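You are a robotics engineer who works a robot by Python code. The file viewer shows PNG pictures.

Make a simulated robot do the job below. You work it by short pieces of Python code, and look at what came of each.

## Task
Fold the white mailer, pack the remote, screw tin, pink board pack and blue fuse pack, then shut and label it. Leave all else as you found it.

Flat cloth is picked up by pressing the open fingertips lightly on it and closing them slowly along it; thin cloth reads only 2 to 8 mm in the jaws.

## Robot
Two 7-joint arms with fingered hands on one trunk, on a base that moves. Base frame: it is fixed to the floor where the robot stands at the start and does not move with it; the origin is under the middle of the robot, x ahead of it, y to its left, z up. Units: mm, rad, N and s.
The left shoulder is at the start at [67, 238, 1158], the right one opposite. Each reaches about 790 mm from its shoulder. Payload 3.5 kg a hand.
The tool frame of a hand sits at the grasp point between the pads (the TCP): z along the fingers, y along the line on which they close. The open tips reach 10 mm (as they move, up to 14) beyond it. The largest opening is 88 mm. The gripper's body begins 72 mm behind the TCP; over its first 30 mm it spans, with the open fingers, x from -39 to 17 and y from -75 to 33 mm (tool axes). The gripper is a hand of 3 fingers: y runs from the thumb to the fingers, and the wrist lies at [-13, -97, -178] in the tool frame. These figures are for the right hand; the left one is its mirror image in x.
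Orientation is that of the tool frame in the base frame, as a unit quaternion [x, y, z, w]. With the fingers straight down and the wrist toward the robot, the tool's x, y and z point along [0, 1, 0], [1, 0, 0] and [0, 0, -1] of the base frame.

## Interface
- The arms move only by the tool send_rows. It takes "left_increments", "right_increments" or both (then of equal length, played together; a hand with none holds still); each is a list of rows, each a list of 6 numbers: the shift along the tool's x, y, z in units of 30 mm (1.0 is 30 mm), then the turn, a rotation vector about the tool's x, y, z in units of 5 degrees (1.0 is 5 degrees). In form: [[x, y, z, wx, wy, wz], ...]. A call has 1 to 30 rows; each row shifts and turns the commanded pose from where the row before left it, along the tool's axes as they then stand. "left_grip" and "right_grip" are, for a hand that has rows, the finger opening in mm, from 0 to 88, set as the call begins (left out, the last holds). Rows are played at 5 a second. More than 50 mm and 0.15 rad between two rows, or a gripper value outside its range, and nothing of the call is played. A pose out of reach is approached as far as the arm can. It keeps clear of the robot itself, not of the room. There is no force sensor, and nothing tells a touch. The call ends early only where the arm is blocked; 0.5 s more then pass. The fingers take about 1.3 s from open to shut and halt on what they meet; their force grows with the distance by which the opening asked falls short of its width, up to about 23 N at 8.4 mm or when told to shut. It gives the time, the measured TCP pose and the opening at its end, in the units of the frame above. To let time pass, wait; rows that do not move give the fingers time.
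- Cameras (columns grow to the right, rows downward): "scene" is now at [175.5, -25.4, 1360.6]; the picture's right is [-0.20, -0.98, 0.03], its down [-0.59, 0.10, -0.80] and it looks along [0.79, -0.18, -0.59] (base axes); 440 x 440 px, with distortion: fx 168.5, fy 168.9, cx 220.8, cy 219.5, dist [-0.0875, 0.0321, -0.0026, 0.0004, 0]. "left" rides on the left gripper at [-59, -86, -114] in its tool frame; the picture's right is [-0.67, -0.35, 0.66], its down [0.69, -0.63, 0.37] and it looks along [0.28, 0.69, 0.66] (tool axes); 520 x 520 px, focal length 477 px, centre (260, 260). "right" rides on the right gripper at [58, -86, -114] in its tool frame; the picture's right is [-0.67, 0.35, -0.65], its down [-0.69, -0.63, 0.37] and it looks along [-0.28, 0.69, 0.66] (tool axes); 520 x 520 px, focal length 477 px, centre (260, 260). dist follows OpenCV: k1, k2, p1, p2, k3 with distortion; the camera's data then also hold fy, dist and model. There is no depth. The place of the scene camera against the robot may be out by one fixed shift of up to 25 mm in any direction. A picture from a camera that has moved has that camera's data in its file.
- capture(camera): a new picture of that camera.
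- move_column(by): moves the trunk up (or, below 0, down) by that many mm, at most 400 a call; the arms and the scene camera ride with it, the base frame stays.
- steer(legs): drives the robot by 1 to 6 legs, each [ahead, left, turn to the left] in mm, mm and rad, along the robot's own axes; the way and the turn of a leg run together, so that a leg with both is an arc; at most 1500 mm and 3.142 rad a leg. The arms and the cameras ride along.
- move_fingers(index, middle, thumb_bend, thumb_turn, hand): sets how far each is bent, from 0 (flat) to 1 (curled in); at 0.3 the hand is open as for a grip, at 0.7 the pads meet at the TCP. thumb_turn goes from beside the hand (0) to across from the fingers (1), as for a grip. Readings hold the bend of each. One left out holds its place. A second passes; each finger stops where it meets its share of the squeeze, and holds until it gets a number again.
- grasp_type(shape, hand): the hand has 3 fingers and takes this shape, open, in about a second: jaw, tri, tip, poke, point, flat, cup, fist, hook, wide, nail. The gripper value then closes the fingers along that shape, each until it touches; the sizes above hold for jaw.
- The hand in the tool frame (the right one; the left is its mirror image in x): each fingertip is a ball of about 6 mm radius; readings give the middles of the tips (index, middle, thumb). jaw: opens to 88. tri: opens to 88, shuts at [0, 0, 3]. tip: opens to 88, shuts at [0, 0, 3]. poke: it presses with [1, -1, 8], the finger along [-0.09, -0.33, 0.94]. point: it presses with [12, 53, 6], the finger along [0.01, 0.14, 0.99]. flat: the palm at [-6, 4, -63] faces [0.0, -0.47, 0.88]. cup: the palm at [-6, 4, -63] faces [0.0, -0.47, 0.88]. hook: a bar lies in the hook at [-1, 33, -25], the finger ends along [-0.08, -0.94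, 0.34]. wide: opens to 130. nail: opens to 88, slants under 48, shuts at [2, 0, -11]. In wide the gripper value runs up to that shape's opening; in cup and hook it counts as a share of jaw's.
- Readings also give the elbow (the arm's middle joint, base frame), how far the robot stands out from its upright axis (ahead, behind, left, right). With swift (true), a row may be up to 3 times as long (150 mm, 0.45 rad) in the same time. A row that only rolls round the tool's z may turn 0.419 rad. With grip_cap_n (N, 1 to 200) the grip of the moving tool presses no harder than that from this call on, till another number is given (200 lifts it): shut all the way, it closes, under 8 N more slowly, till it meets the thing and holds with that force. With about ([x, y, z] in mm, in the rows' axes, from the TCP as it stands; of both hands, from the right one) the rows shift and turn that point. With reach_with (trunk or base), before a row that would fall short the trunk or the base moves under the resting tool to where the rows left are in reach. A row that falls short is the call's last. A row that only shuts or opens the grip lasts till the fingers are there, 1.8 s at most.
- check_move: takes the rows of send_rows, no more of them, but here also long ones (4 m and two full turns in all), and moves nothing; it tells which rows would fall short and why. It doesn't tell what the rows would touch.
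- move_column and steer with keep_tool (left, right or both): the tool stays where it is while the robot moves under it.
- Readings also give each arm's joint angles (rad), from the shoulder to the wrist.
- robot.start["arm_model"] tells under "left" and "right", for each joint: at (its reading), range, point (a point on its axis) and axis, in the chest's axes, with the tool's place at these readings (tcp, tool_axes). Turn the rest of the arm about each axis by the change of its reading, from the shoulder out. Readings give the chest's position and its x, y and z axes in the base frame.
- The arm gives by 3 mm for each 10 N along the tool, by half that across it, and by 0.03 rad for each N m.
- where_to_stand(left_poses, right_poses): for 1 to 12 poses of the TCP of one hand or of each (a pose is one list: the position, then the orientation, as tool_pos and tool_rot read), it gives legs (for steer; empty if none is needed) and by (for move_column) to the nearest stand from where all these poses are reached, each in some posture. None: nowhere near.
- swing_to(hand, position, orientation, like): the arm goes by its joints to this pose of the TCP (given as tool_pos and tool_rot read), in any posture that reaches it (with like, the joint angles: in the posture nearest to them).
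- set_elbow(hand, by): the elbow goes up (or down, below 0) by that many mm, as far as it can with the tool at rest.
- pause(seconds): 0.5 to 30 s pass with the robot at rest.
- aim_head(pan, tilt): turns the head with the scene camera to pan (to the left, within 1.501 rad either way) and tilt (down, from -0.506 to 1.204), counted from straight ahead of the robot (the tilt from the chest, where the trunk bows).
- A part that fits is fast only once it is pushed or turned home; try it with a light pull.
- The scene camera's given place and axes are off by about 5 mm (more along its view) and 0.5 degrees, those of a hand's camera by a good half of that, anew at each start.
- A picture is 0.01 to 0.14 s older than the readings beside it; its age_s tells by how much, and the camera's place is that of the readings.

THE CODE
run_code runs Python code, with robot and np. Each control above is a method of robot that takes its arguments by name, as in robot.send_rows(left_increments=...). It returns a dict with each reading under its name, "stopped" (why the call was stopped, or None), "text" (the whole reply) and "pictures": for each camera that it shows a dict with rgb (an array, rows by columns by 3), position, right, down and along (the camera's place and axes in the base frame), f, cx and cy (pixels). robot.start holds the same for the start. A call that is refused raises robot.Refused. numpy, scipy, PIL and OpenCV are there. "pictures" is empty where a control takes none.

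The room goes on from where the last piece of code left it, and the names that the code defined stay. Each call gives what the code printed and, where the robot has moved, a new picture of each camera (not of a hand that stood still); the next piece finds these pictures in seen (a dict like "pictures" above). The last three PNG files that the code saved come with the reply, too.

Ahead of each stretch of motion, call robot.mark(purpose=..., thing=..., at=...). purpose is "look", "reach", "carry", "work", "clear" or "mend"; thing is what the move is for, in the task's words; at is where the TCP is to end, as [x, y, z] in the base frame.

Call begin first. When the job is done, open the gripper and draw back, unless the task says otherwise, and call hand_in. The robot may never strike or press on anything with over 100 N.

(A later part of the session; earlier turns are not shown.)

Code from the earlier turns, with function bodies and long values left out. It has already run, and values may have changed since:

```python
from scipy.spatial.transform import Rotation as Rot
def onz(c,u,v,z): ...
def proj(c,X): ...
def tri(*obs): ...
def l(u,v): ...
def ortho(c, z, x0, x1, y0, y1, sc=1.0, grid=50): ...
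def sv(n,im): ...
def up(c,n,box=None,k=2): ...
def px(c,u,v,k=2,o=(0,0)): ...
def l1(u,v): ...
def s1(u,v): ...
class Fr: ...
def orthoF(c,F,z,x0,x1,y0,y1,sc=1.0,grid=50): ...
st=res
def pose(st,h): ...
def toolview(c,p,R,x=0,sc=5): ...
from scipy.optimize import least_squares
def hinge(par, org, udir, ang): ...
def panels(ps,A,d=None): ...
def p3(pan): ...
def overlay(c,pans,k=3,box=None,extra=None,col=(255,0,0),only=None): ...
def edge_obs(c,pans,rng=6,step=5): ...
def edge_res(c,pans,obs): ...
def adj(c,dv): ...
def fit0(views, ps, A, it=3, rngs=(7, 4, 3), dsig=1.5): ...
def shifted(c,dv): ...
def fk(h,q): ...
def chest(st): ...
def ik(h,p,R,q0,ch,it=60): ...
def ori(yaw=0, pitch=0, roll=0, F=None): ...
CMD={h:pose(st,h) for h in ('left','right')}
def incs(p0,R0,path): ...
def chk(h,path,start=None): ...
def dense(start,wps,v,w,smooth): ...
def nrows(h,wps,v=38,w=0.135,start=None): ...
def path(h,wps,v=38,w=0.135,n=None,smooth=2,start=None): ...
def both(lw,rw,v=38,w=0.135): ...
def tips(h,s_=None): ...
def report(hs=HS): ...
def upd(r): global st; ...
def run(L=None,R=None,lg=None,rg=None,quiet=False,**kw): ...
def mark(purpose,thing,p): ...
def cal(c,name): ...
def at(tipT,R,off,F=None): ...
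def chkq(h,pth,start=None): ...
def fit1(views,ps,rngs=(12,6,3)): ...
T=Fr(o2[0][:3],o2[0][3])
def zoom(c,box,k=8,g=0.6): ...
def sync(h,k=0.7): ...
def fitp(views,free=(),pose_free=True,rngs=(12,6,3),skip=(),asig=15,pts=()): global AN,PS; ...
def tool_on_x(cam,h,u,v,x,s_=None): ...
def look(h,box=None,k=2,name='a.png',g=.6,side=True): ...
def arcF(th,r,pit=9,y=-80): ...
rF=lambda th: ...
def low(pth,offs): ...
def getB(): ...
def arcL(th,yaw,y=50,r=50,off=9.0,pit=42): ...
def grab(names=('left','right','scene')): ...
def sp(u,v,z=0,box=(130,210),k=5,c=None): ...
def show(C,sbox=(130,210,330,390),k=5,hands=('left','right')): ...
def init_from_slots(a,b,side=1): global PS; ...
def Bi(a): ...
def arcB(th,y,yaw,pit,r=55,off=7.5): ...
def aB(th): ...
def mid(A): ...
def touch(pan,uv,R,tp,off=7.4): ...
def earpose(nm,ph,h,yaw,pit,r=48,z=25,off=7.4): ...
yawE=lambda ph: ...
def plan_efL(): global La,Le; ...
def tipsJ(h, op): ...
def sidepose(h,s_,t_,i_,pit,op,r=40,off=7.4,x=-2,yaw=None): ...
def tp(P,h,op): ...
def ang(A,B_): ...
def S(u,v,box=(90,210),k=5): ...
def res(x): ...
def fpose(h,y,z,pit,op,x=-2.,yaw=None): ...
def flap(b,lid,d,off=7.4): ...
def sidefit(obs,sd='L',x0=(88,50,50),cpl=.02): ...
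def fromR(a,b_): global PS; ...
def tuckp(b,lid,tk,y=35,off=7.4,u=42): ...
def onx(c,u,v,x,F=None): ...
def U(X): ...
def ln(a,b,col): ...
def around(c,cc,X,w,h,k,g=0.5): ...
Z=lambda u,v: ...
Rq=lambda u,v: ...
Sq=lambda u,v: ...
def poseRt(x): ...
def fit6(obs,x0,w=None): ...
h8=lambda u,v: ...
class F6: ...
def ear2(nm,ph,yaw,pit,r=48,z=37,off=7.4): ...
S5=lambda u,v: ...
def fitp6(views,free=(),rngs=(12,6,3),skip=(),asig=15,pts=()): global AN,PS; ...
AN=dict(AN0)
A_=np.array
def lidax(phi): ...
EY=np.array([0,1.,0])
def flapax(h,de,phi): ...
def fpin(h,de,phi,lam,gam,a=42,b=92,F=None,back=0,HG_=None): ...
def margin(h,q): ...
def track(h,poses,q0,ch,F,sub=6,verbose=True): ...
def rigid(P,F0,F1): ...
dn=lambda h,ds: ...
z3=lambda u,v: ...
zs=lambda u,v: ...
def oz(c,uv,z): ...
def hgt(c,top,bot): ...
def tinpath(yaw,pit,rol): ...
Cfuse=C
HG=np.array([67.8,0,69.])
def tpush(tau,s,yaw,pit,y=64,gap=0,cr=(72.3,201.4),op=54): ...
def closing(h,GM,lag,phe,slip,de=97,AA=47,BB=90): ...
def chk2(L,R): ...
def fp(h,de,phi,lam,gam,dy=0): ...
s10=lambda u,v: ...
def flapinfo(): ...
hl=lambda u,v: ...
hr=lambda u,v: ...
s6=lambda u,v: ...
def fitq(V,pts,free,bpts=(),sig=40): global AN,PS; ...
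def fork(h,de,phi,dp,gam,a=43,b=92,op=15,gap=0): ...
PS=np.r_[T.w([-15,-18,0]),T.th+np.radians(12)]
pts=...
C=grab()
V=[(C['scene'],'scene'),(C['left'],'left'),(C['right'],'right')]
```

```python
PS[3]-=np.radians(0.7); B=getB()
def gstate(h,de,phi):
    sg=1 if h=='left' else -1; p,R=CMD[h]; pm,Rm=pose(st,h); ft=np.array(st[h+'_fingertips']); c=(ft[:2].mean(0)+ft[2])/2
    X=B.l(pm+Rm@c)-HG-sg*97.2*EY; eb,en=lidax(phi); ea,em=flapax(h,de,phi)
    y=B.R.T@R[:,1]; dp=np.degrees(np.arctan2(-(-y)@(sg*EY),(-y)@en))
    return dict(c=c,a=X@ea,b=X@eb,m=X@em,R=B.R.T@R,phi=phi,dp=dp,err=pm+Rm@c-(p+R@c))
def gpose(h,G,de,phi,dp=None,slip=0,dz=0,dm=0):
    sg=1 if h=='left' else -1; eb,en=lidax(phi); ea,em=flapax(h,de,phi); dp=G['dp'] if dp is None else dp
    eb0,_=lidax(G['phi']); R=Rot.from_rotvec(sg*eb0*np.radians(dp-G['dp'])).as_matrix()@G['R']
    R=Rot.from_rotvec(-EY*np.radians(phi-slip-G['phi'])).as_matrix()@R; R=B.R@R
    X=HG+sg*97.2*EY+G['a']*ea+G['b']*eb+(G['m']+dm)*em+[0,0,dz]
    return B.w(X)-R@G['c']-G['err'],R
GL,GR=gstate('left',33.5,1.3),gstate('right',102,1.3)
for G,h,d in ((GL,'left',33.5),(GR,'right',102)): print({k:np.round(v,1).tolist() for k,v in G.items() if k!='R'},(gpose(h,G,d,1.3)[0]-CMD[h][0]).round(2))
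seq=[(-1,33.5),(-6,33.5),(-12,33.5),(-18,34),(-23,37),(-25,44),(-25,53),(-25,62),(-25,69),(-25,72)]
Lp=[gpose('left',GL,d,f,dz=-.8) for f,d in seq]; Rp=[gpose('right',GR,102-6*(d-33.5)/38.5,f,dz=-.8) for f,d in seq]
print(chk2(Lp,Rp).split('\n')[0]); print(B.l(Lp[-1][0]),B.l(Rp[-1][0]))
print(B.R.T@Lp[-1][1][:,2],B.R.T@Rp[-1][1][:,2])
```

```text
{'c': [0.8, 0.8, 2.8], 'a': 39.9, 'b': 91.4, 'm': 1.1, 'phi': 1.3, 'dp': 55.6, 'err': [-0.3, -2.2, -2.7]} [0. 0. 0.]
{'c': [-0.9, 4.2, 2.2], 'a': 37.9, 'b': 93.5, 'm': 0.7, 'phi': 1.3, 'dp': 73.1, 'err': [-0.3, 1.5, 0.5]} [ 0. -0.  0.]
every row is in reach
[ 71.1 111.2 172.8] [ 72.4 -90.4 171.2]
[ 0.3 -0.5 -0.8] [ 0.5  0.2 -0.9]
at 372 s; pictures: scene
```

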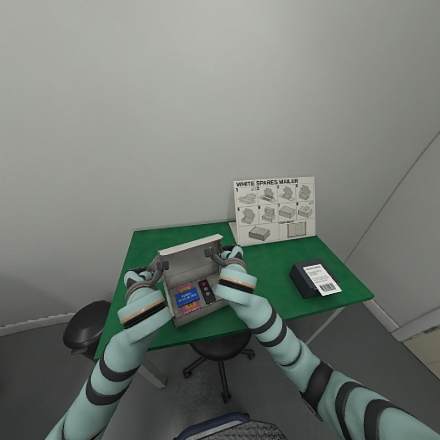

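```python
mark('mend','white mailer left dust flap',Lp[-1][0])
run(Lp[:7],Rp[:7])
C=grab(); V=[(C['scene'],'scene'),(C['left'],'left'),(C['right'],'right')]
AN.update(lid=-26.3,dL=53,dR=99)
show(C,sbox=(110,200,290,350),k=6); flapinfo()
```

```text
t 373.5
left T [ 32.4 115.6 168. ] err [-0.4 -3.7 -2.4] [ 0.3 -0.1 -0.1] open 0.0 wide [0.69, 0.71, 0.71, 1.0] 
   tips [[-5.1, 4.1, 4.7], [12.1, 5.5, 1.8], [-1.9, -6.7, 2.9]] -> [[40.0, 117.0, 165.7], [24.5, 121.7, 159.0], [33.3, 108.2, 168.3]] 
   q [0.78, -0.12, -0.11, 1.9, 0.66, -2.69, 2.7] elbow [-264.9  165.7  122.2]
right T [ 76.8 -86.9 170.6] err [-1.4  0.3 -0.5] [ 0.1  0.1 -0.3] open 6.5 wide [0.66, 0.68, 0.72, 1.0] 
   tips [[4.4, 10.5, 3.2], [-9.8, 8.9, 3.1], [0.8, -2.5, 1.3]] -> [[86.5, -93.4, 168.7], [74.4, -97.1, 161.9], [76.7, -84.0, 170.2]] 
   q [0.9, -0.01, -0.22, 1.69, 0.61, -2.43, 2.51] elbow [-232.3 -195.8  146.8]
left TCP [ 75.1 119.5 168. ] cmd [ 76.4 123.1 170.4] [[34.9, 94.1, -1.1], [47.6, 82.1, -1.7], [37.7, 92.8, 9.9]]
right TCP [ 71.4 -87.8 170.6] cmd [ 72.6 -88.4 171.1] [[31.4, 95.3, -4.1], [39.8, 83.9, -6.2], [40.4, 93.6, 6.0]]
at 373 s; pictures: scene, right, left, s.png, h.png
```

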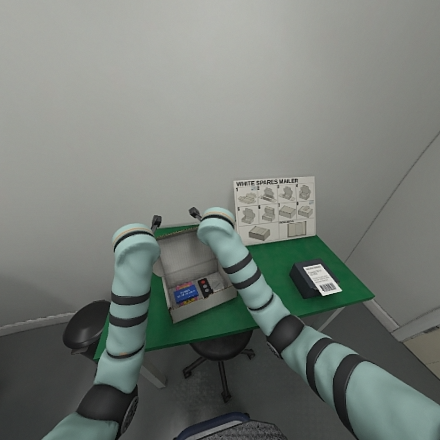

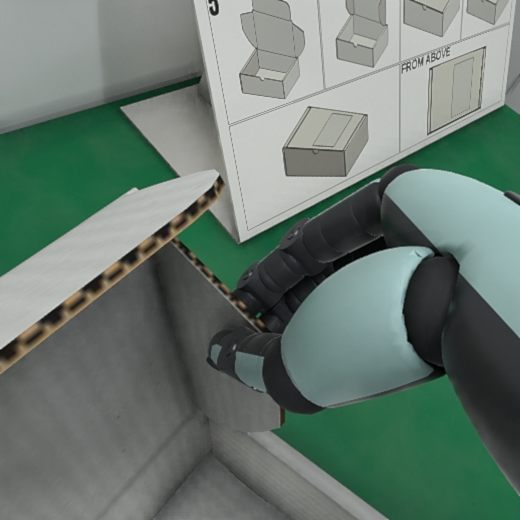

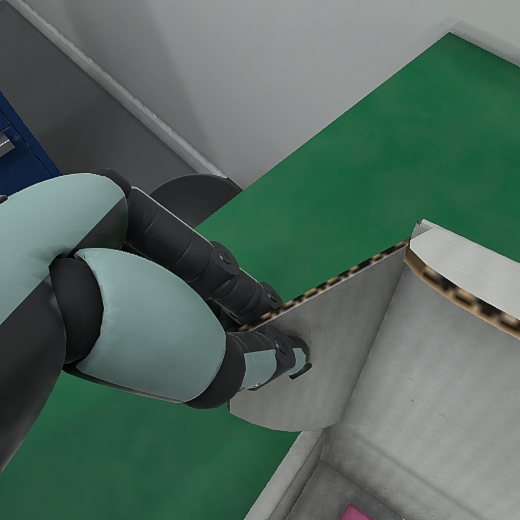

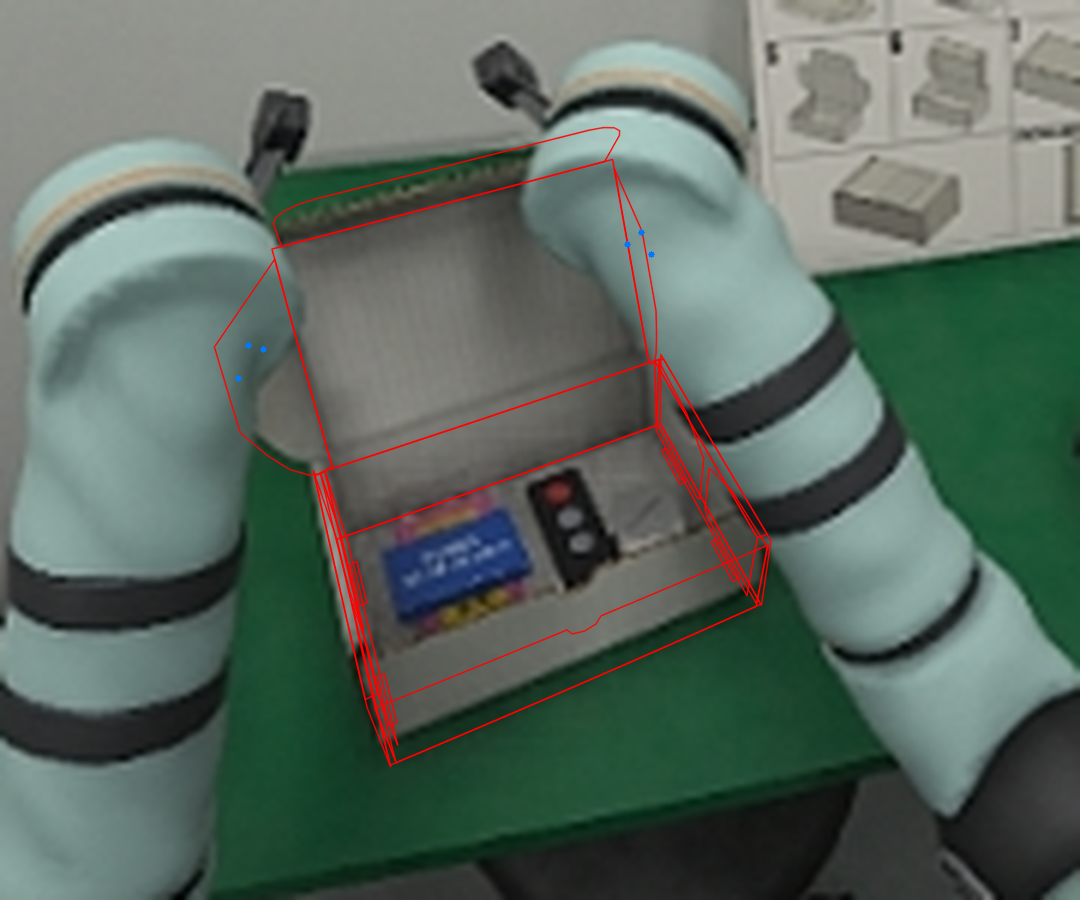

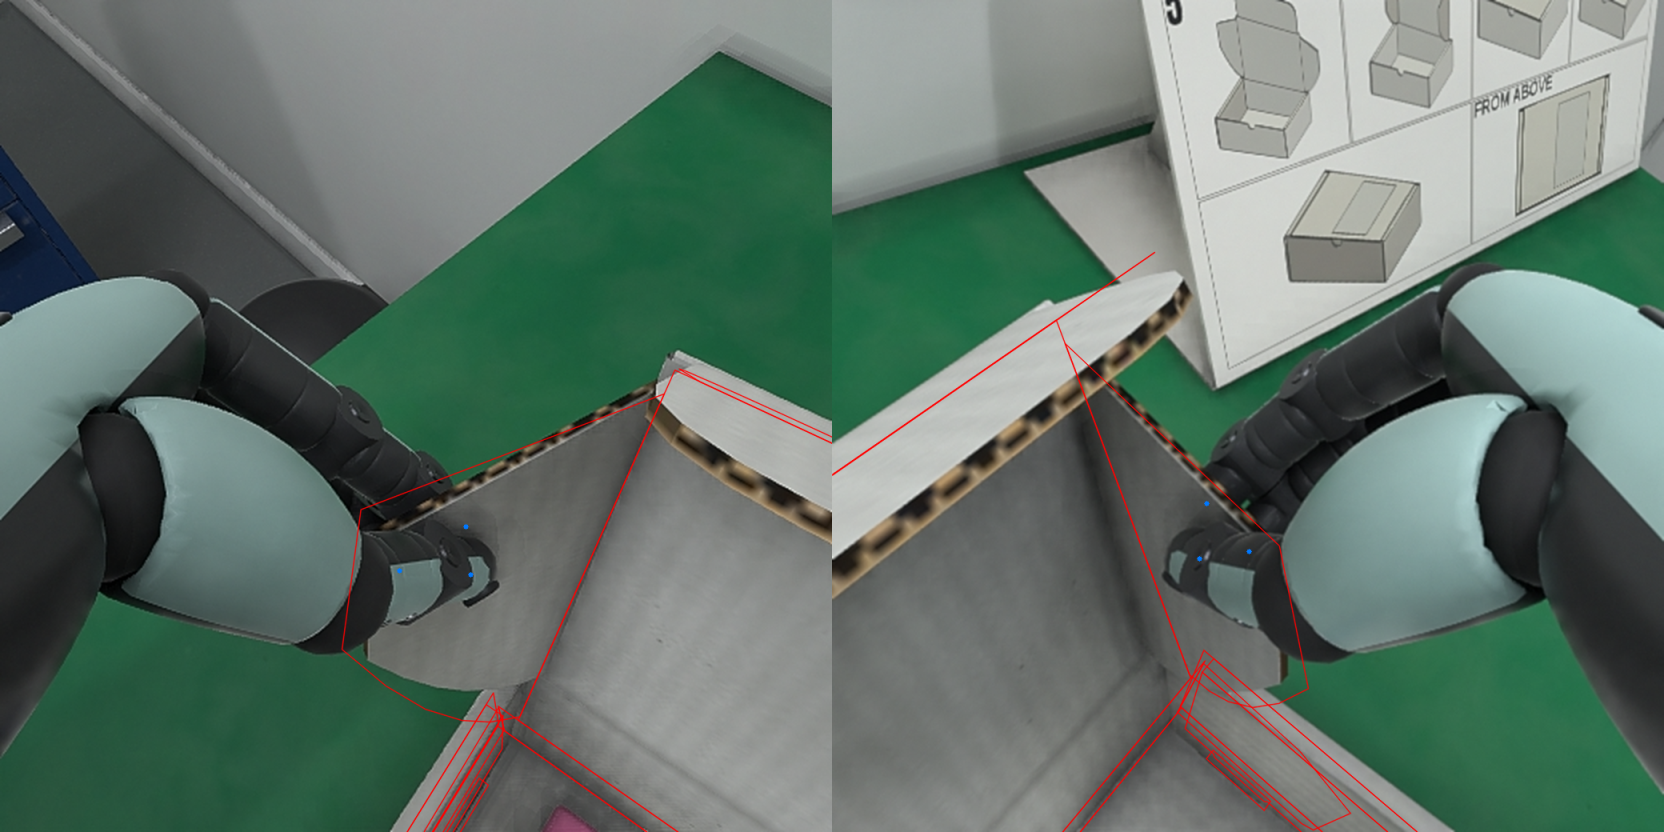

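```python
def fitq6(V,pts,free,bpts=(),sig=40):
    # box may rock about its rear bottom edge
    global PS,AN,RK
    cs=[cal(c,n) for c,n in V]; ps=PS[:4].copy(); A=dict(AN); x0=np.r_[0,0,0,5,[A[k] for k in free]]
    def un(x):
        p=ps+np.r_[x[0],x[1],0,x[2]]; F=Fr(p[:3],p[3]); t=np.radians(x[3]); e=np.array([71.5,0,-2.5])
        o=F.w(e-Rot.from_euler('y',t).as_matrix()@e); return p,np.r_[o,p[3],0,t],{**A,**dict(zip(free,x[4:]))}
    def f(x,pr=True):
        p,p6,a=un(x); pn=panels(p6,a); R_,t_=poseRt(p6)
        r=[(proj(cs[vi],p3(pn[nm])[k])[0]-uv)*(1.5 if V[vi][1]=='scene' else .35) for vi,nm,k,uv in pts]+[(proj(cs[vi],t_+R_@np.array(X,float))[0]-uv)*(1.5 if V[vi][1]=='scene' else .35) for vi,X,uv in bpts]
        return np.r_[np.ravel(r),(x[4:]-x0[4:])/sig] if pr else np.round(r,1).tolist()
    s=least_squares(f,x0,x_scale=[1,1,.01,1]+[1]*len(free),loss='soft_l1'); p,PS,AN=un(s.x); RK=p
    print(f(s.x,False)); print('pose',T.l(p[:3]),'yaw',round(np.degrees(p[3]-T.th),2),'rock',round(s.x[3],1),{k:round(float(AN[k]),1) for k in free})
AN.update(lid=-12,dL=68,dR=90,tuck=62)
pts=[(1,'dL',5,hl(368,657)),(1,'dL',6,hl(386,531)),(1,'dL',0,hl(529,680)),(1,'lid',2,hl(672,358)),(2,'dR',5,hr(1281,681)),(2,'dR',0,hr(1158,665)),(2,'lid',1,hr(1050,305))]
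fitq6(V,pts,('lid','dL','dR'),bpts=[(0,(-71,109,-2.5),s6(392,738)),(0,(-70,106,70),s6(358,655)),(0,(-71,-109,-2.5),s6(762,590)),(0,(70,108.5,71),s6(313,465)),(2,(68,-99.5,0),hr(1172,725))])
show(C,sbox=(110,200,290,350),k=6); flapinfo()
```

```text
[[-0.4, 0.4], [-1.6, 0.2], [1.8, 0.9], [1.6, -1.2], [0.1, 0.1], [0.7, -2.8], [-0.3, -0.2], [-3.2, 3.2], [-0.9, 0.6], [1.0, -1.3], [-1.6, -2.6], [-0.3, 0.4]]
pose [-13.9 -17.9   0. ] yaw 13.42 rock 9.6 {'lid': -12.2, 'dL': 60.3, 'dR': 100.1}
left TCP [ 75.1 119.5 168. ] cmd [ 76.4 123.1 170.4] [[36.8, 92.4, -3.7], [50.2, 81.3, -5.5], [41.2, 91.8, 6.9]]
right TCP [ 71.4 -87.8 170.6] cmd [ 72.6 -88.4 171.1] [[34.2, 93.9, -5.7], [43.3, 83.2, -8.1], [43.4, 92.8, 4.3]]
at 373 s; pictures: s.png, h.png
```

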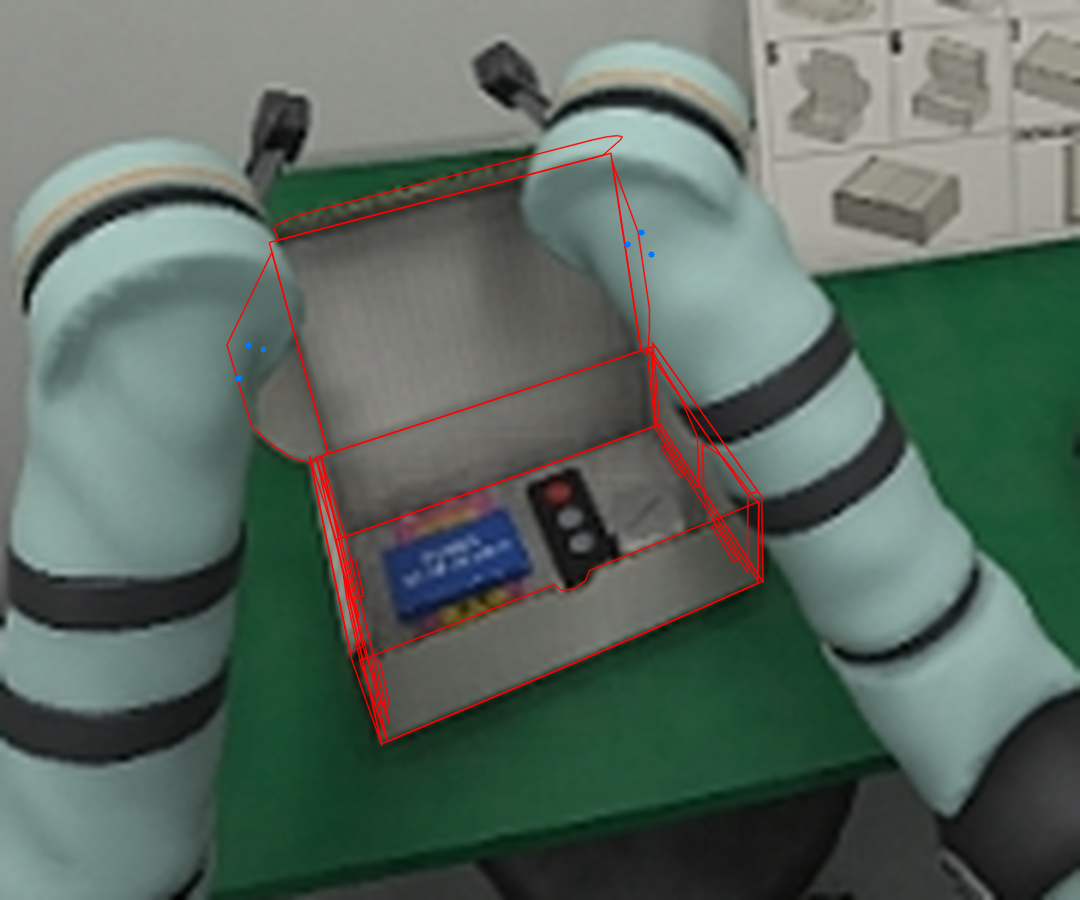

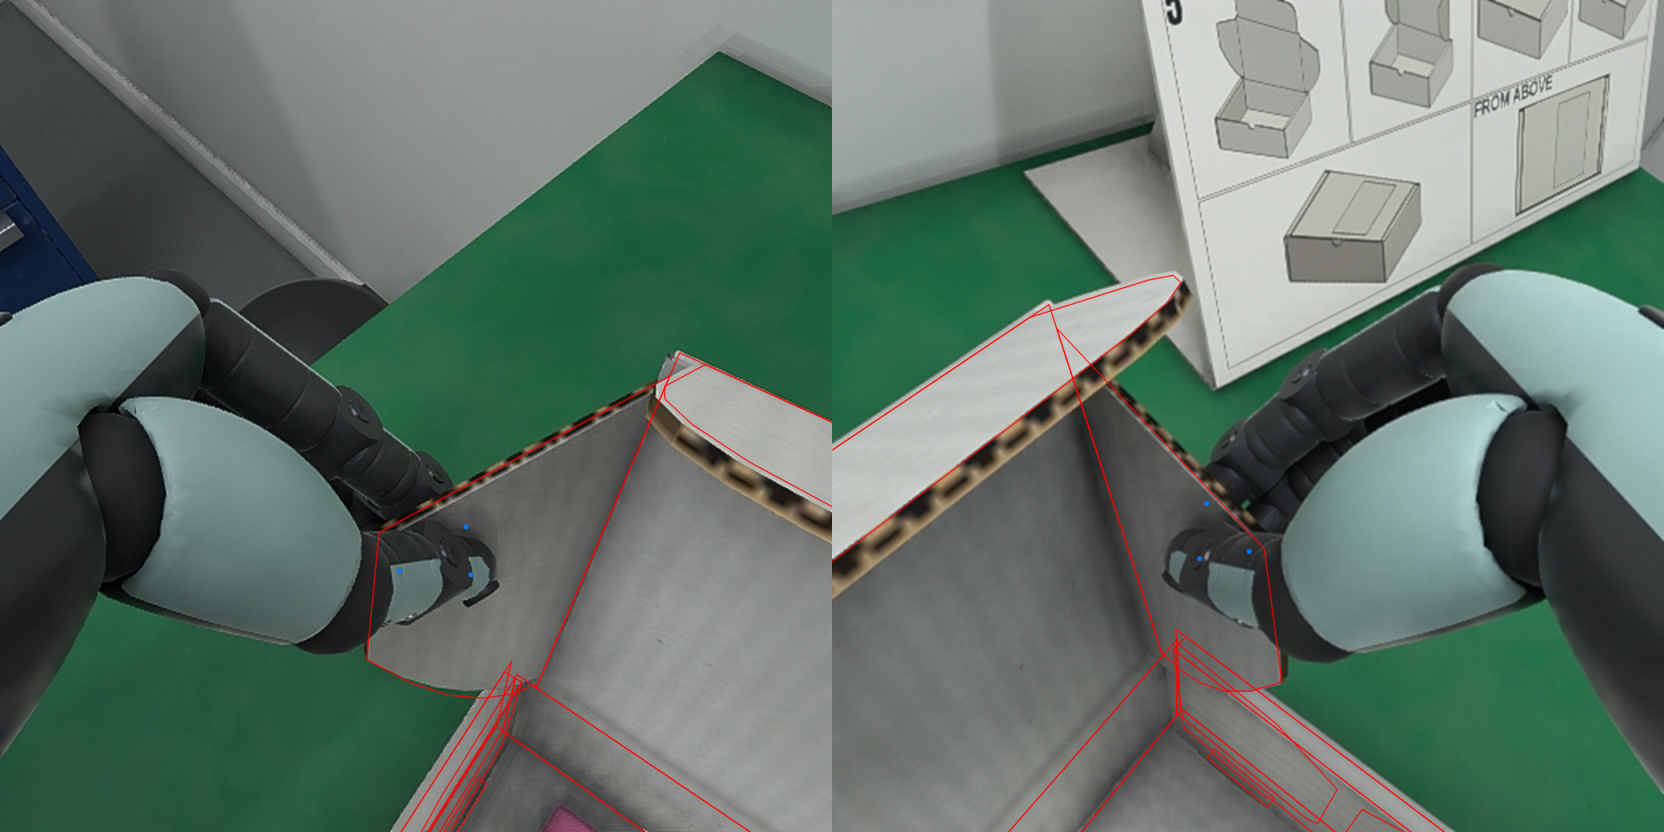

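```python
Bs0=B; b0=T.l(B.o); y0=B.th-T.th; bt=np.array([2.,-8.,0])
seq=[(-23,57,.03),(-19,63,.12),(-14,70,.26),(-10,77,.42),(-8,83,.58),(-7,88,.74),(-6,92,.88),(-5,94,.97),(-5,94,1)]
Lp=[];Rp=[]
for f,d,s in seq:
    B=Fr(T.w(b0+s*(bt-b0)),T.th+y0*(1-s))
    Lp.append(gpose('left',GL,d,f,dp=GL['dp']+s*(63-GL['dp']),dz=-.3)); Rp.append(gpose('right',GR,98.9-3*s,f,dp=GR['dp']+s*(63-GR['dp']),dz=-.3))
Bt=B
ph=[0,6,13,20,27,34,40,45]
L2_=[gpose('left',GL,94,f,dp=63-7*max(f,0)/45,slip=12*max(f,0)/45) for f in ph]; R2_=[gpose('right',GR,96,f,dp=63-7*max(f,0)/45,slip=12*max(f,0)/45) for f in ph]
print('\n'.join(l[:300] for l in chk2(Lp+L2_,Rp+R2_).split('\n') if 'fingertips' not in l))
for P,Q in list(zip(Lp+L2_,Rp+R2_))[::2]:
    w=lambda P,o:P[0]+P[1]@np.array(o,float)
    print(B.l(P[0]).round(),B.l(Q[0]).round(),'wrists',round(np.linalg.norm(w(P,[13,-97,-178])-w(Q,[-13,-97,-178]))),'cams',round(np.linalg.norm(w(P,[-59,-86,-114])-w(Q,[58,-86,-114]))))
```

```text
every row is in reach
[ 28. 124. 172.] [ 73. -80. 172.] wrists 168 cams 107
[ 21. 112. 172.] [ 56. -86. 171.] wrists 162 cams 100
[ 23. 103. 170.] [ 44. -89. 168.] wrists 156 cams 93
[ 31.  97. 169.] [ 39. -91. 167.] wrists 153 cams 88
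[ 34.  96. 168.] [ 36. -91. 167.] wrists 153 cams 88
[ 16.  96. 161.] [ 18. -91. 159.] wrists 159 cams 91
[ -4.  96. 146.] [ -2. -91. 145.] wrists 173 cams 98
[-19.  96. 127.] [-19. -91. 126.] wrists 186 cams 105
[-28.  96. 109.] [-28. -91. 108.] wrists 197 cams 111
at 373 s; pictures: scene
```

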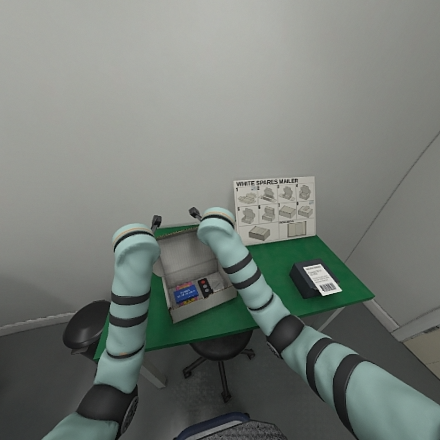

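```python
mark('work','white mailer dust flaps',Lp[-1][0])
run(Lp,Rp)
C=grab(); V=[(C['scene'],'scene'),(C['left'],'left'),(C['right'],'right')]
PS=np.r_[B.o,B.th]; AN.update(lid=-6.3,dL=97,dR=96)
show(C,sbox=(110,200,290,350),k=6); flapinfo()
```

```text
t 375.8
left T [ 35.3  88.1 164.9] err [-0.7  0.3 -3.5] [0.7 0.2 0.6] open 0.0 wide [0.66, 0.71, 0.71, 0.99] 
   tips [[-4.9, 5.7, 3.8], [8.9, 4.2, 1.7], [-4.0, -5.4, 1.8]] -> [[43.4, 90.6, 165.7], [32.8, 93.6, 156.9], [36.6, 81.6, 167.0]] 
   q [0.71, 0.2, -0.52, 2.0, 0.47, -2.26, 2.79] elbow [-267.9  257.8  112.6]
right T [  37.9 -102.5  168.6] err [-0.5 -3.7  1.6] [-0.8  0.2 -0.8] open 7.0 wide [0.64, 0.67, 0.73, 1.0] 
   tips [[3.9, 13.1, 2.9], [-9.3, 9.9, 3.3], [2.0, -2.3, 1.1]] -> [[48.0, -112.2, 169.2], [38.9, -112.7, 159.1], [38.9, -99.5, 169.5]] 
   q [0.66, 0.16, -0.47, 2.01, 0.35, -2.17, 2.66] elbow [-283.9 -254.4  103.4]
left TCP [ 33.3  96.1 164.9] cmd [ 34.1  95.8 168.4] [[34.3, 94.1, -5.6], [43.6, 84.5, -9.7], [42.1, 94.8, 2.5]]
right TCP [ 35.9 -94.5 168.6] cmd [ 36.5 -90.8 167. ] [[29.5, 98.0, -10.1], [37.5, 87.2, -11.4], [39.9, 97.5, 1.6]]
at 376 s; pictures: scene, right, left, s.png, h.png
```

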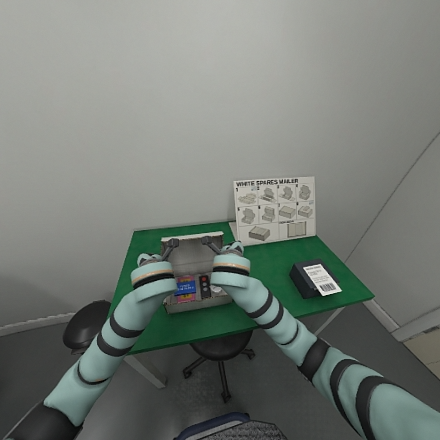

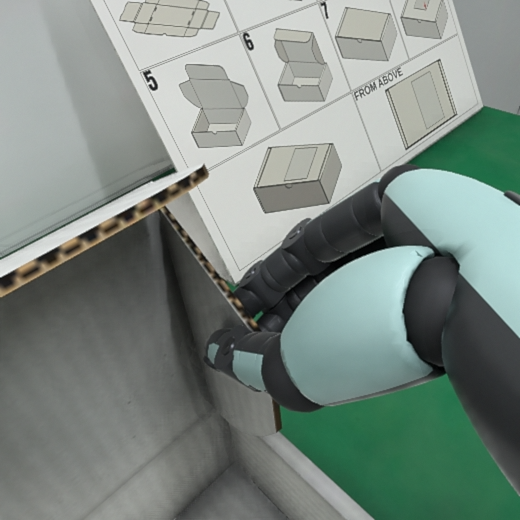

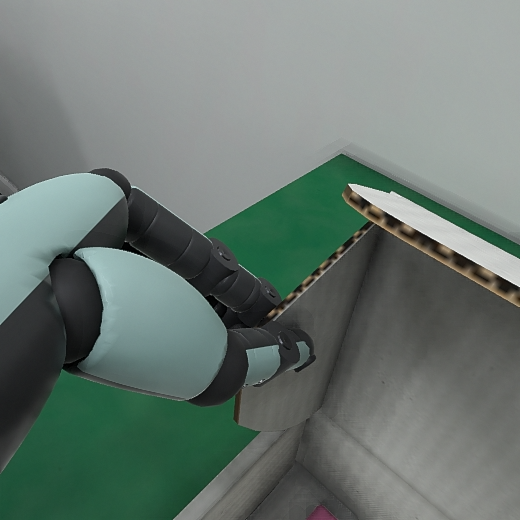

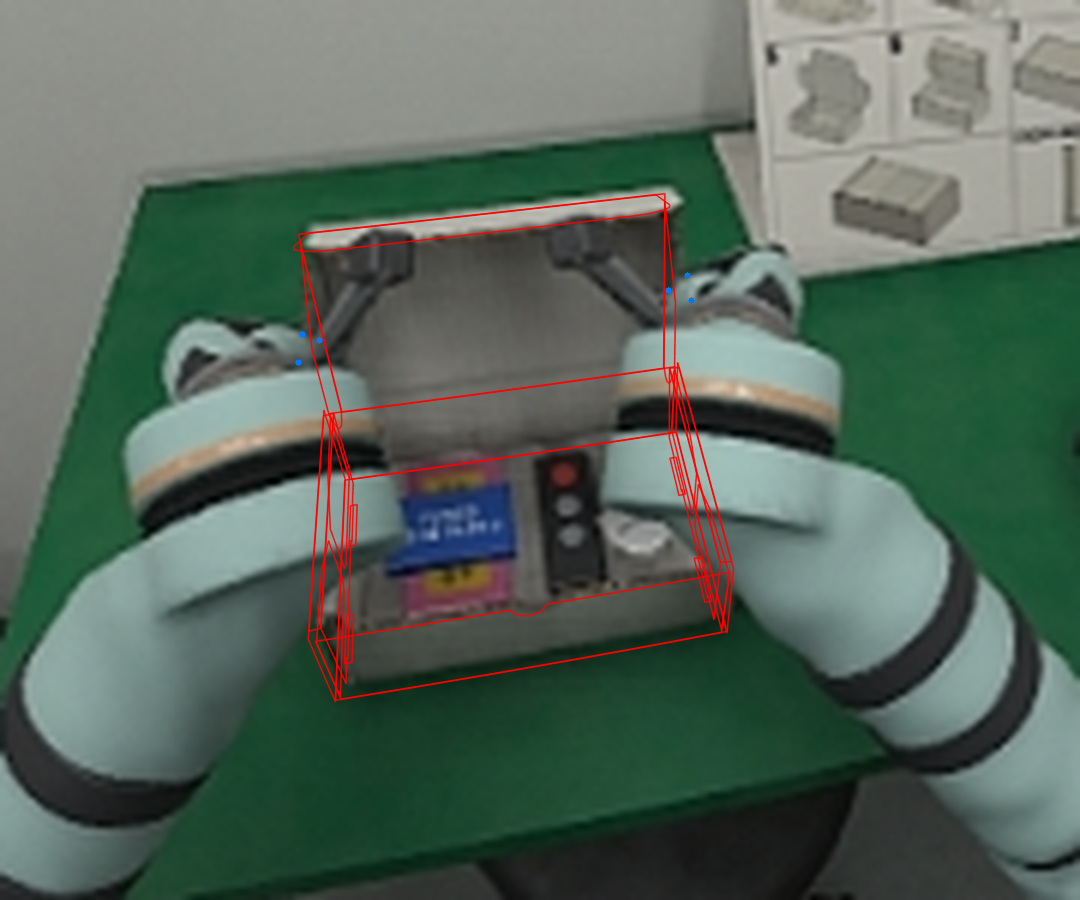

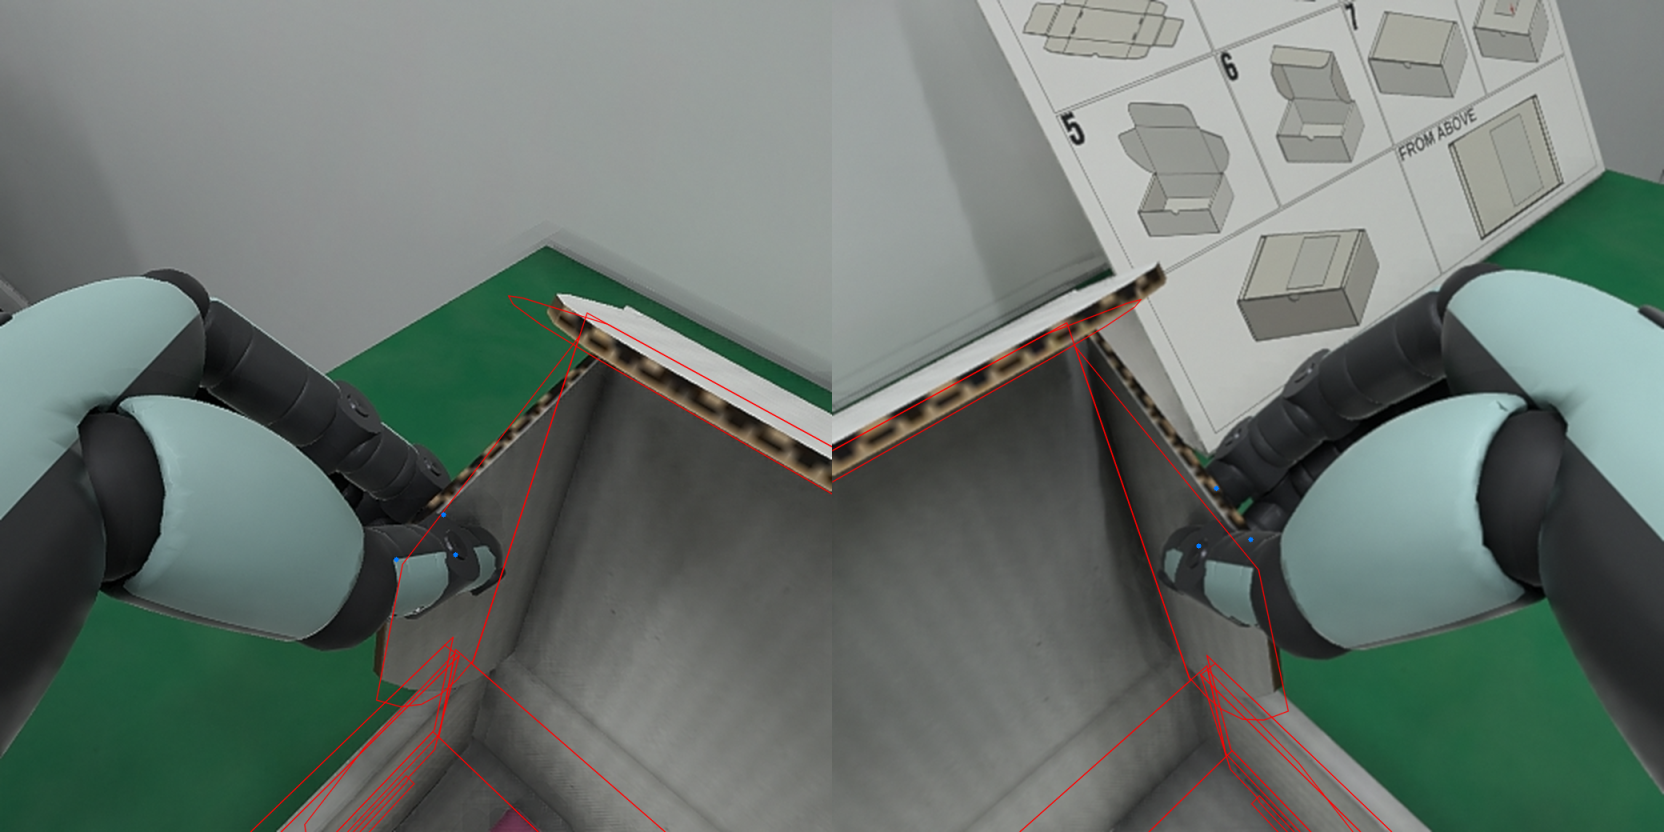

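```python
AN.update(lid=0,dL=85,dR=97)
sv('a.png',np.hstack([zoom(C['left'],(215,170,415,480),4,.5),zoom(C['right'],(130,150,330,460),4,.5)]))
pts=[(1,'dL',5,hl(380,673)),(1,'dL',6,hl(432,511)),(1,'lid',2,hl(627,308)),(2,'dR',5,hr(1275,691)),(2,'dR',6,hr(1245,529)),(2,'dR',7,hr(1090,336)),(2,'lid',1,hr(1076,292))]
fitq6(V,pts,('lid','dL','dR'),bpts=[(0,(-71,109,-2.5),s6(350,683)),(0,(-71,-109,-2.5),s6(733,618)),(2,(68,-99.5,0),hr(1222,739)),(1,(68,99.5,0),hl(475,738))])
show(C,sbox=(110,200,290,350),k=6); flapinfo()
```

```text
[[2.3, -1.5], [-1.7, 2.9], [2.5, 1.0], [0.7, -1.8], [-0.6, 1.4], [-1.4, -3.0], [-0.0, 1.6], [-1.0, 2.0], [-0.1, 2.6], [-1.0, 0.2], [0.5, 0.4]]
pose [ 11.9 -13.8   0. ] yaw -0.8 rock -4.5 {'lid': -12.6, 'dL': 88.4, 'dR': 99.1}
left TCP [ 33.3  96.1 164.9] cmd [ 34.1  95.8 168.4] [[43.6, 92.8, -6.3], [53.2, 82.9, -8.9], [50.0, 93.3, 3.0]]
right TCP [ 35.9 -94.5 168.6] cmd [ 36.5 -90.8 167. ] [[35.9, 97.2, -6.4], [43.4, 86.1, -8.2], [47.0, 96.4, 4.5]]
at 376 s; pictures: a.png, s.png, h.png
```

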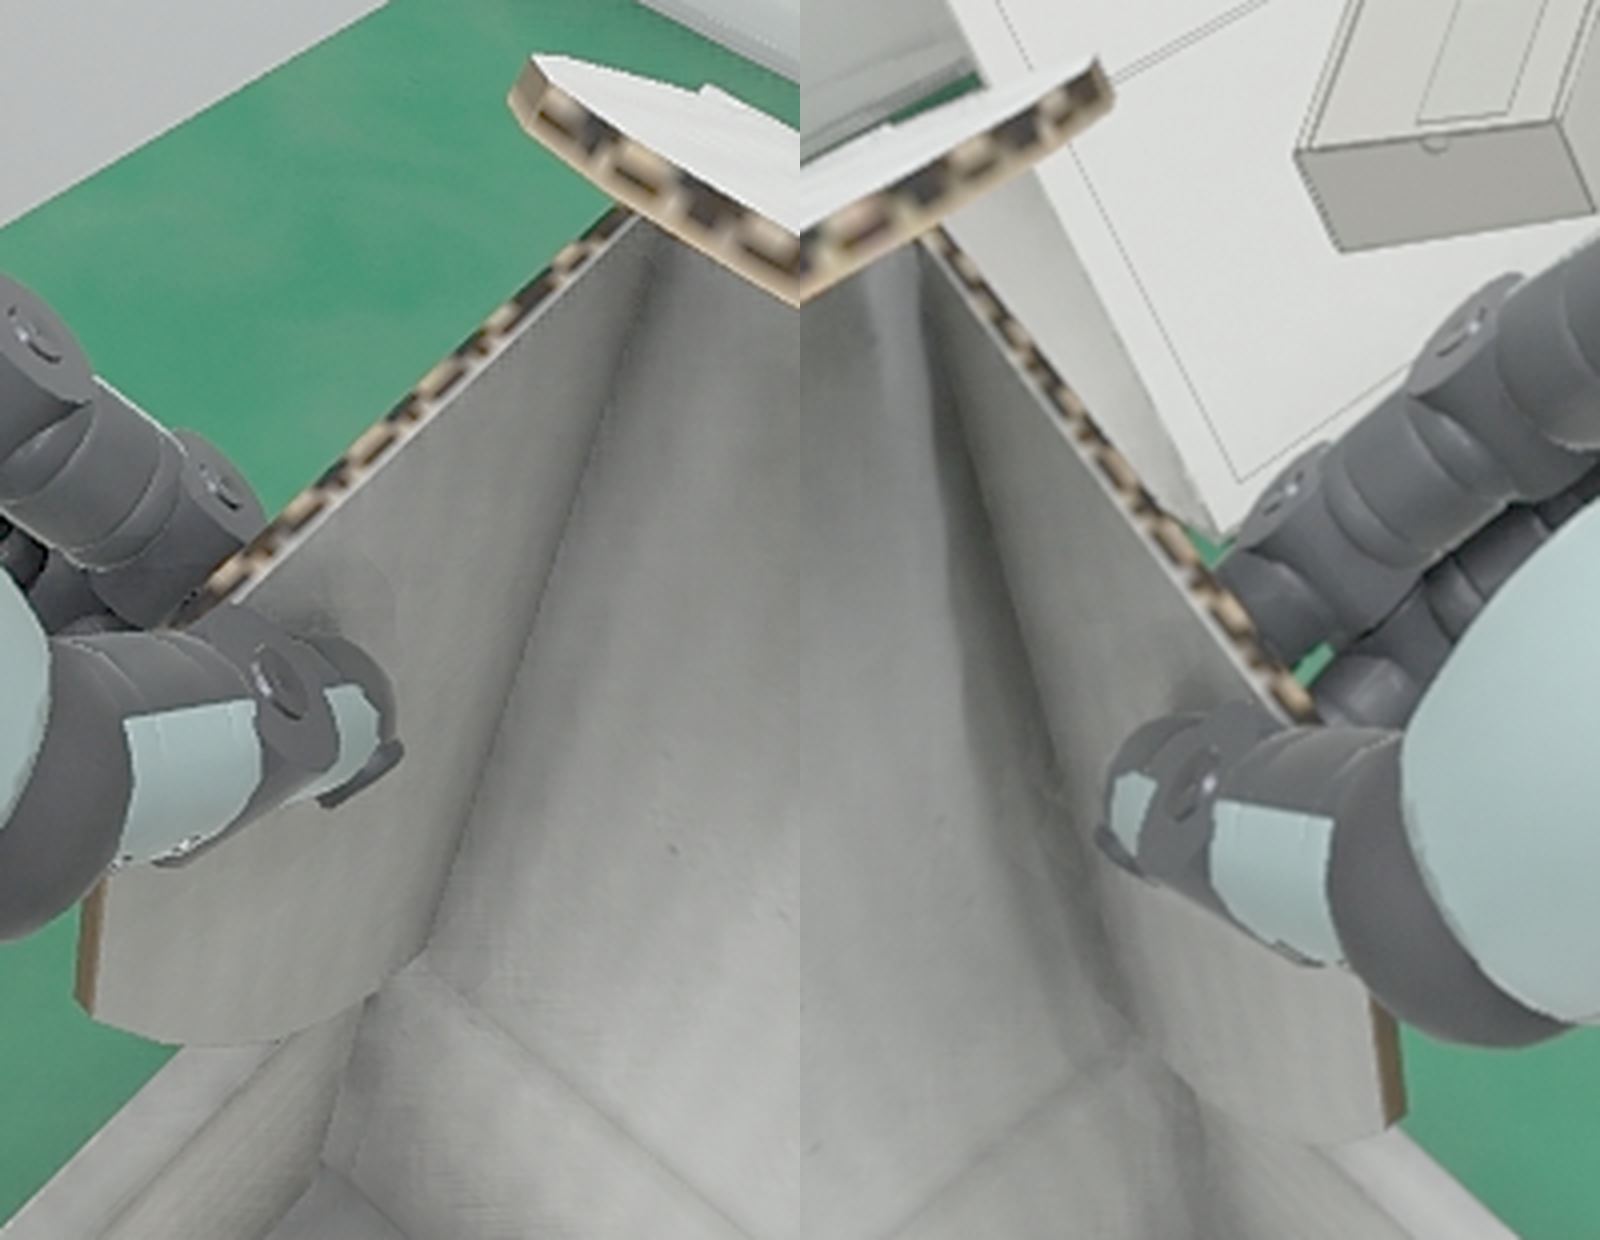

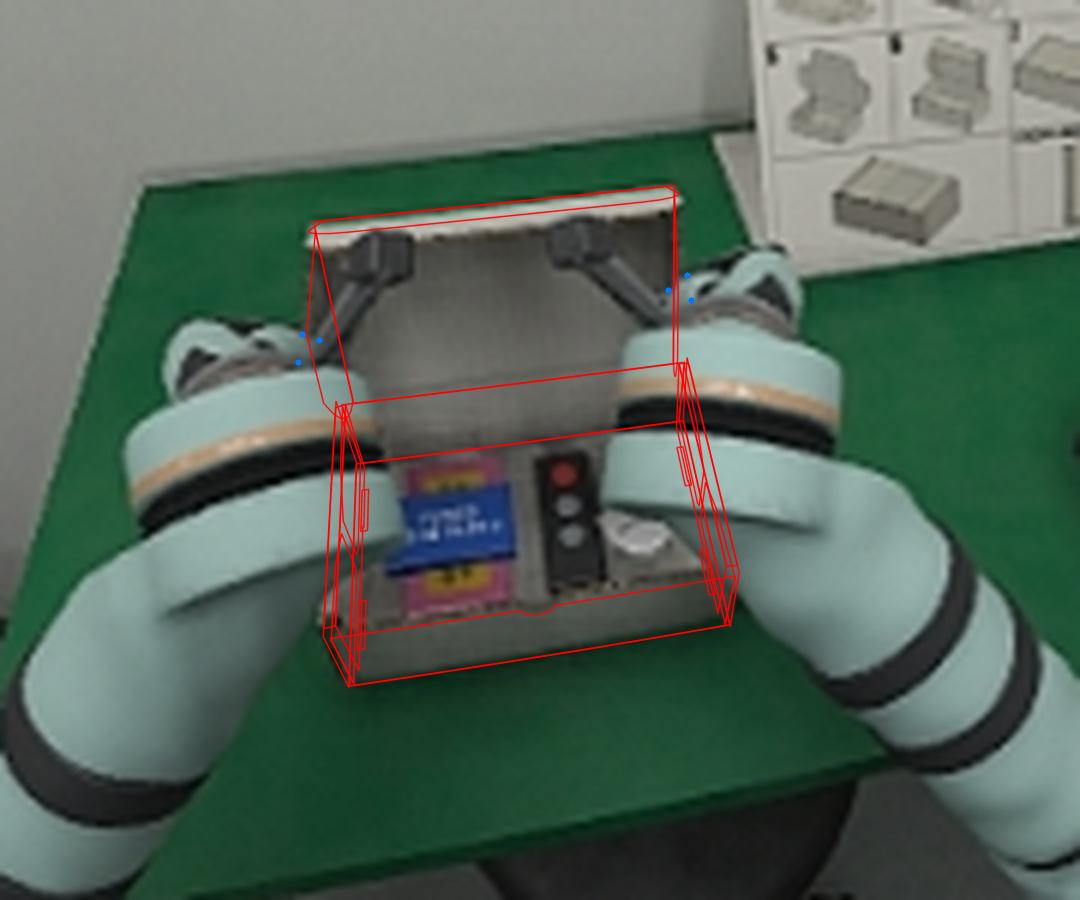

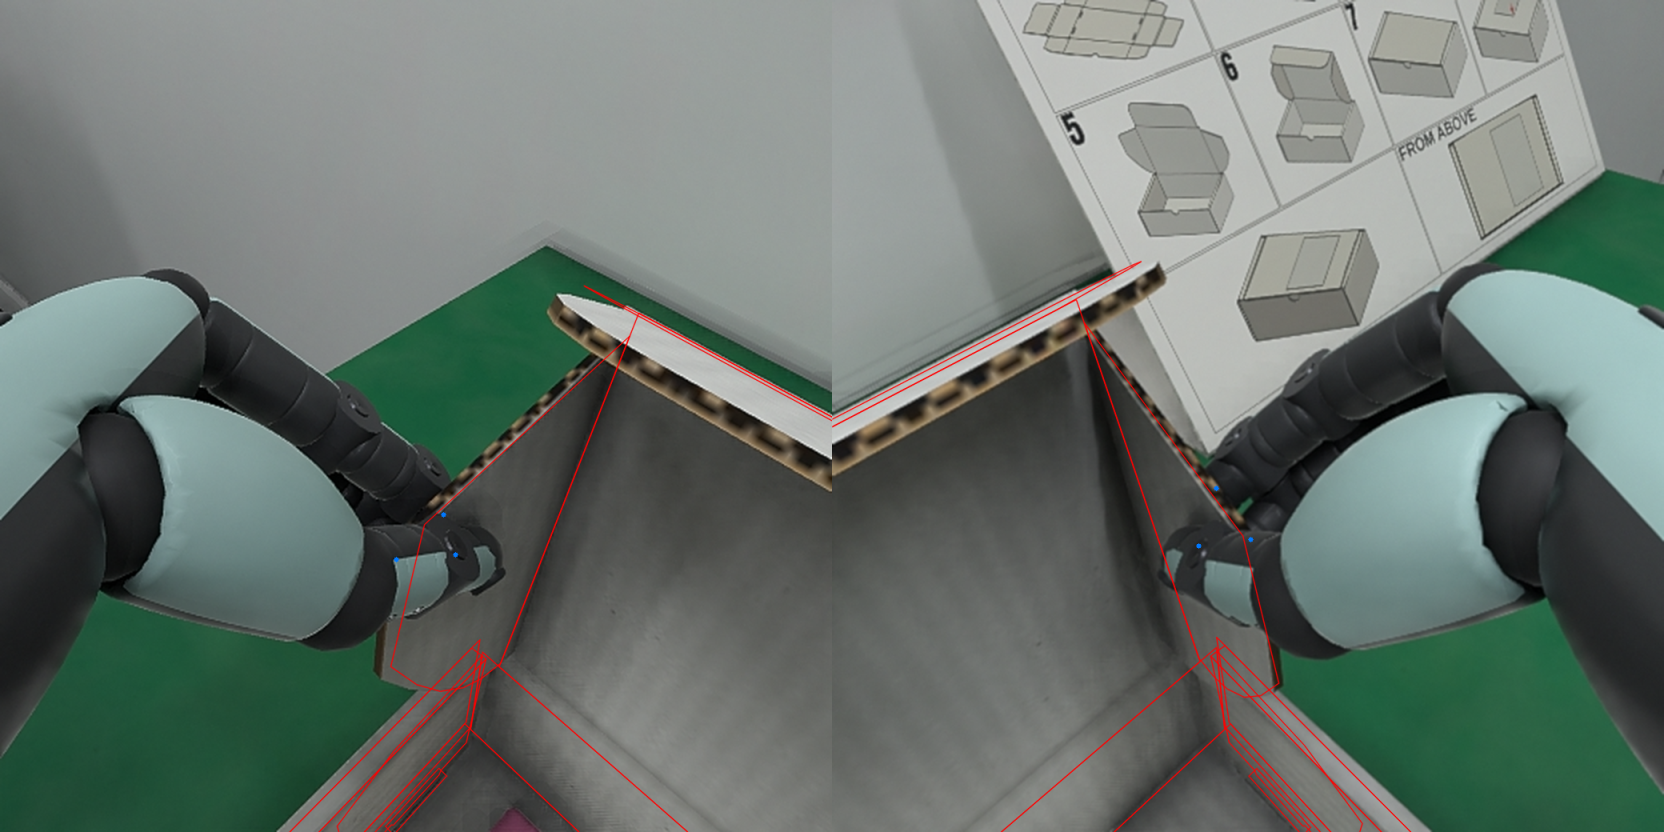

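```python
def relfit(c,h,P,Ls,x0):
    sg=1 if h=='left' else -1; F=Fr(RKB.o,RKB.th)
    def geo(x):
        phi,de=x[6],x[7]; eb,en=lidax(phi); ea,em=flapax(h,de,phi); o=HG+sg*97.2*EY
        G=dict(c0=o+2*eb,c7=o+126.7*eb,k5=o+59*eb+59*ea,k6=o+105.7*eb+59*ea,top=o+133.5*eb-2*en,h0=HG+sg*90*EY,h1=HG,fl=A_([68.5,sg*99.7,0]),fl1=A_([68.5,0,0]),
               r0=A_([60,sg*100.3,72.3]),r1=A_([-60,sg*100.3,72.3]),o0=A_([60,sg*109.3,70.3]),o1=A_([-60,sg*109.3,70.3]))
        Rr=Rot.from_rotvec(x[3:6]).as_matrix(); return {k:proj(c,F.w(x[:3]+Rr@v))[0] for k,v in G.items()}
    def f(x,pr=True):
        g=geo(x); r=[g[k]-uv for k,uv in P]; r=list(np.ravel(r))
        for a,b,uv in Ls:
            d=g[b]-g[a]; n=A_([-d[1],d[0]])/np.linalg.norm(d); r.append(n@(uv-g[a]))
        return np.r_[A_(r)/1.5,x[:3]/[8,6,2.5],x[3:6]/[.025,.03,.03]] if pr else np.round(r,1).tolist()
    s=least_squares(f,np.r_[np.zeros(6),x0],x_scale=[1,1,1,.01,.01,.01,1,1],loss='soft_l1',f_scale=2); sd=np.sqrt(np.diag(np.linalg.inv(s.jac.T@s.jac)))
    print(h,f(s.x,False),'\n  shift',s.x[:3].round(1),'rot',np.degrees(s.x[3:6]).round(1),'phi,de',s.x[6:].round(1),sd[6:].round(1)); return s.x
RKB=Fr(T.w([10,-12,0]),T.th)
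l4=lambda u,v:A_([215+(u+.5)/4-.5,170+(v+.5)/4-.5]); r4=lambda u,v:A_([130+(u-800+.5)/4-.5,150+(v+.5)/4-.5])
relfit(cal(C['left'],'left'),'left',[('c0',l4(425,948)),('k5',l4(92,1015)),('fl',l4(322,1165)),('top',l4(703,86))],
  [('c0','c7',l4(648,262)),('c7','k6',l4(235,600)),('c7','k6',l4(640,215)),('k5','k6',l4(104,880)),('r0','r1',l4(290,1040)),('r0','r1',l4(105,1238)),('o0','o1',l4(185,1046)),('o0','o1',l4(0,1232)),('h0','h1',l4(480,1012)),('h0','h1',l4(755,1238)),('fl','fl1',l4(405,1238))],[-5,90])
relfit(cal(C['right'],'right'),'right',[('k5',r4(1385,1128)),('top',r4(890,124))],
  [('c0','c7',r4(920,260)),('c7','k6',r4(925,245)),('c7','k6',r4(1290,720)),('k5','k6',r4(1370,990)),('r0','r1',r4(1305,1150)),('r0','r1',r4(1390,1238)),('o0','o1',r4(1395,1132)),('o0','o1',r4(1512,1238)),('h0','h1',r4(1105,1065)),('h0','h1',r4(905,1230))],[-5,97])
```

```text
left [-2.3, -0.3, -0.3, 0.2, 1.6, 0.5, 2.1, 2.1, 0.6, -0.2, -1.5, -0.5, -0.0, -0.6, 0.1, 0.1, 0.4, 0.2, 0.2] 
  shift [ 2.5 -3.3  2.5] rot [0.3 0.3 0.7] phi,de [-0.3 85.9] [0.8 0.6]
right [0.6, -0.2, -3.3, 1.9, -1.0, 2.4, -0.3, 0.4, 0.8, 1.7, -0.9, -1.5, -0.5, 0.3] 
  shift [2.2 2.1 2.5] rot [ 0.7 -0.8 -0. ] phi,de [-2.3 97.8] [1.4 1. ]
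at 376 s; pictures: none, as the robot has not moved
```

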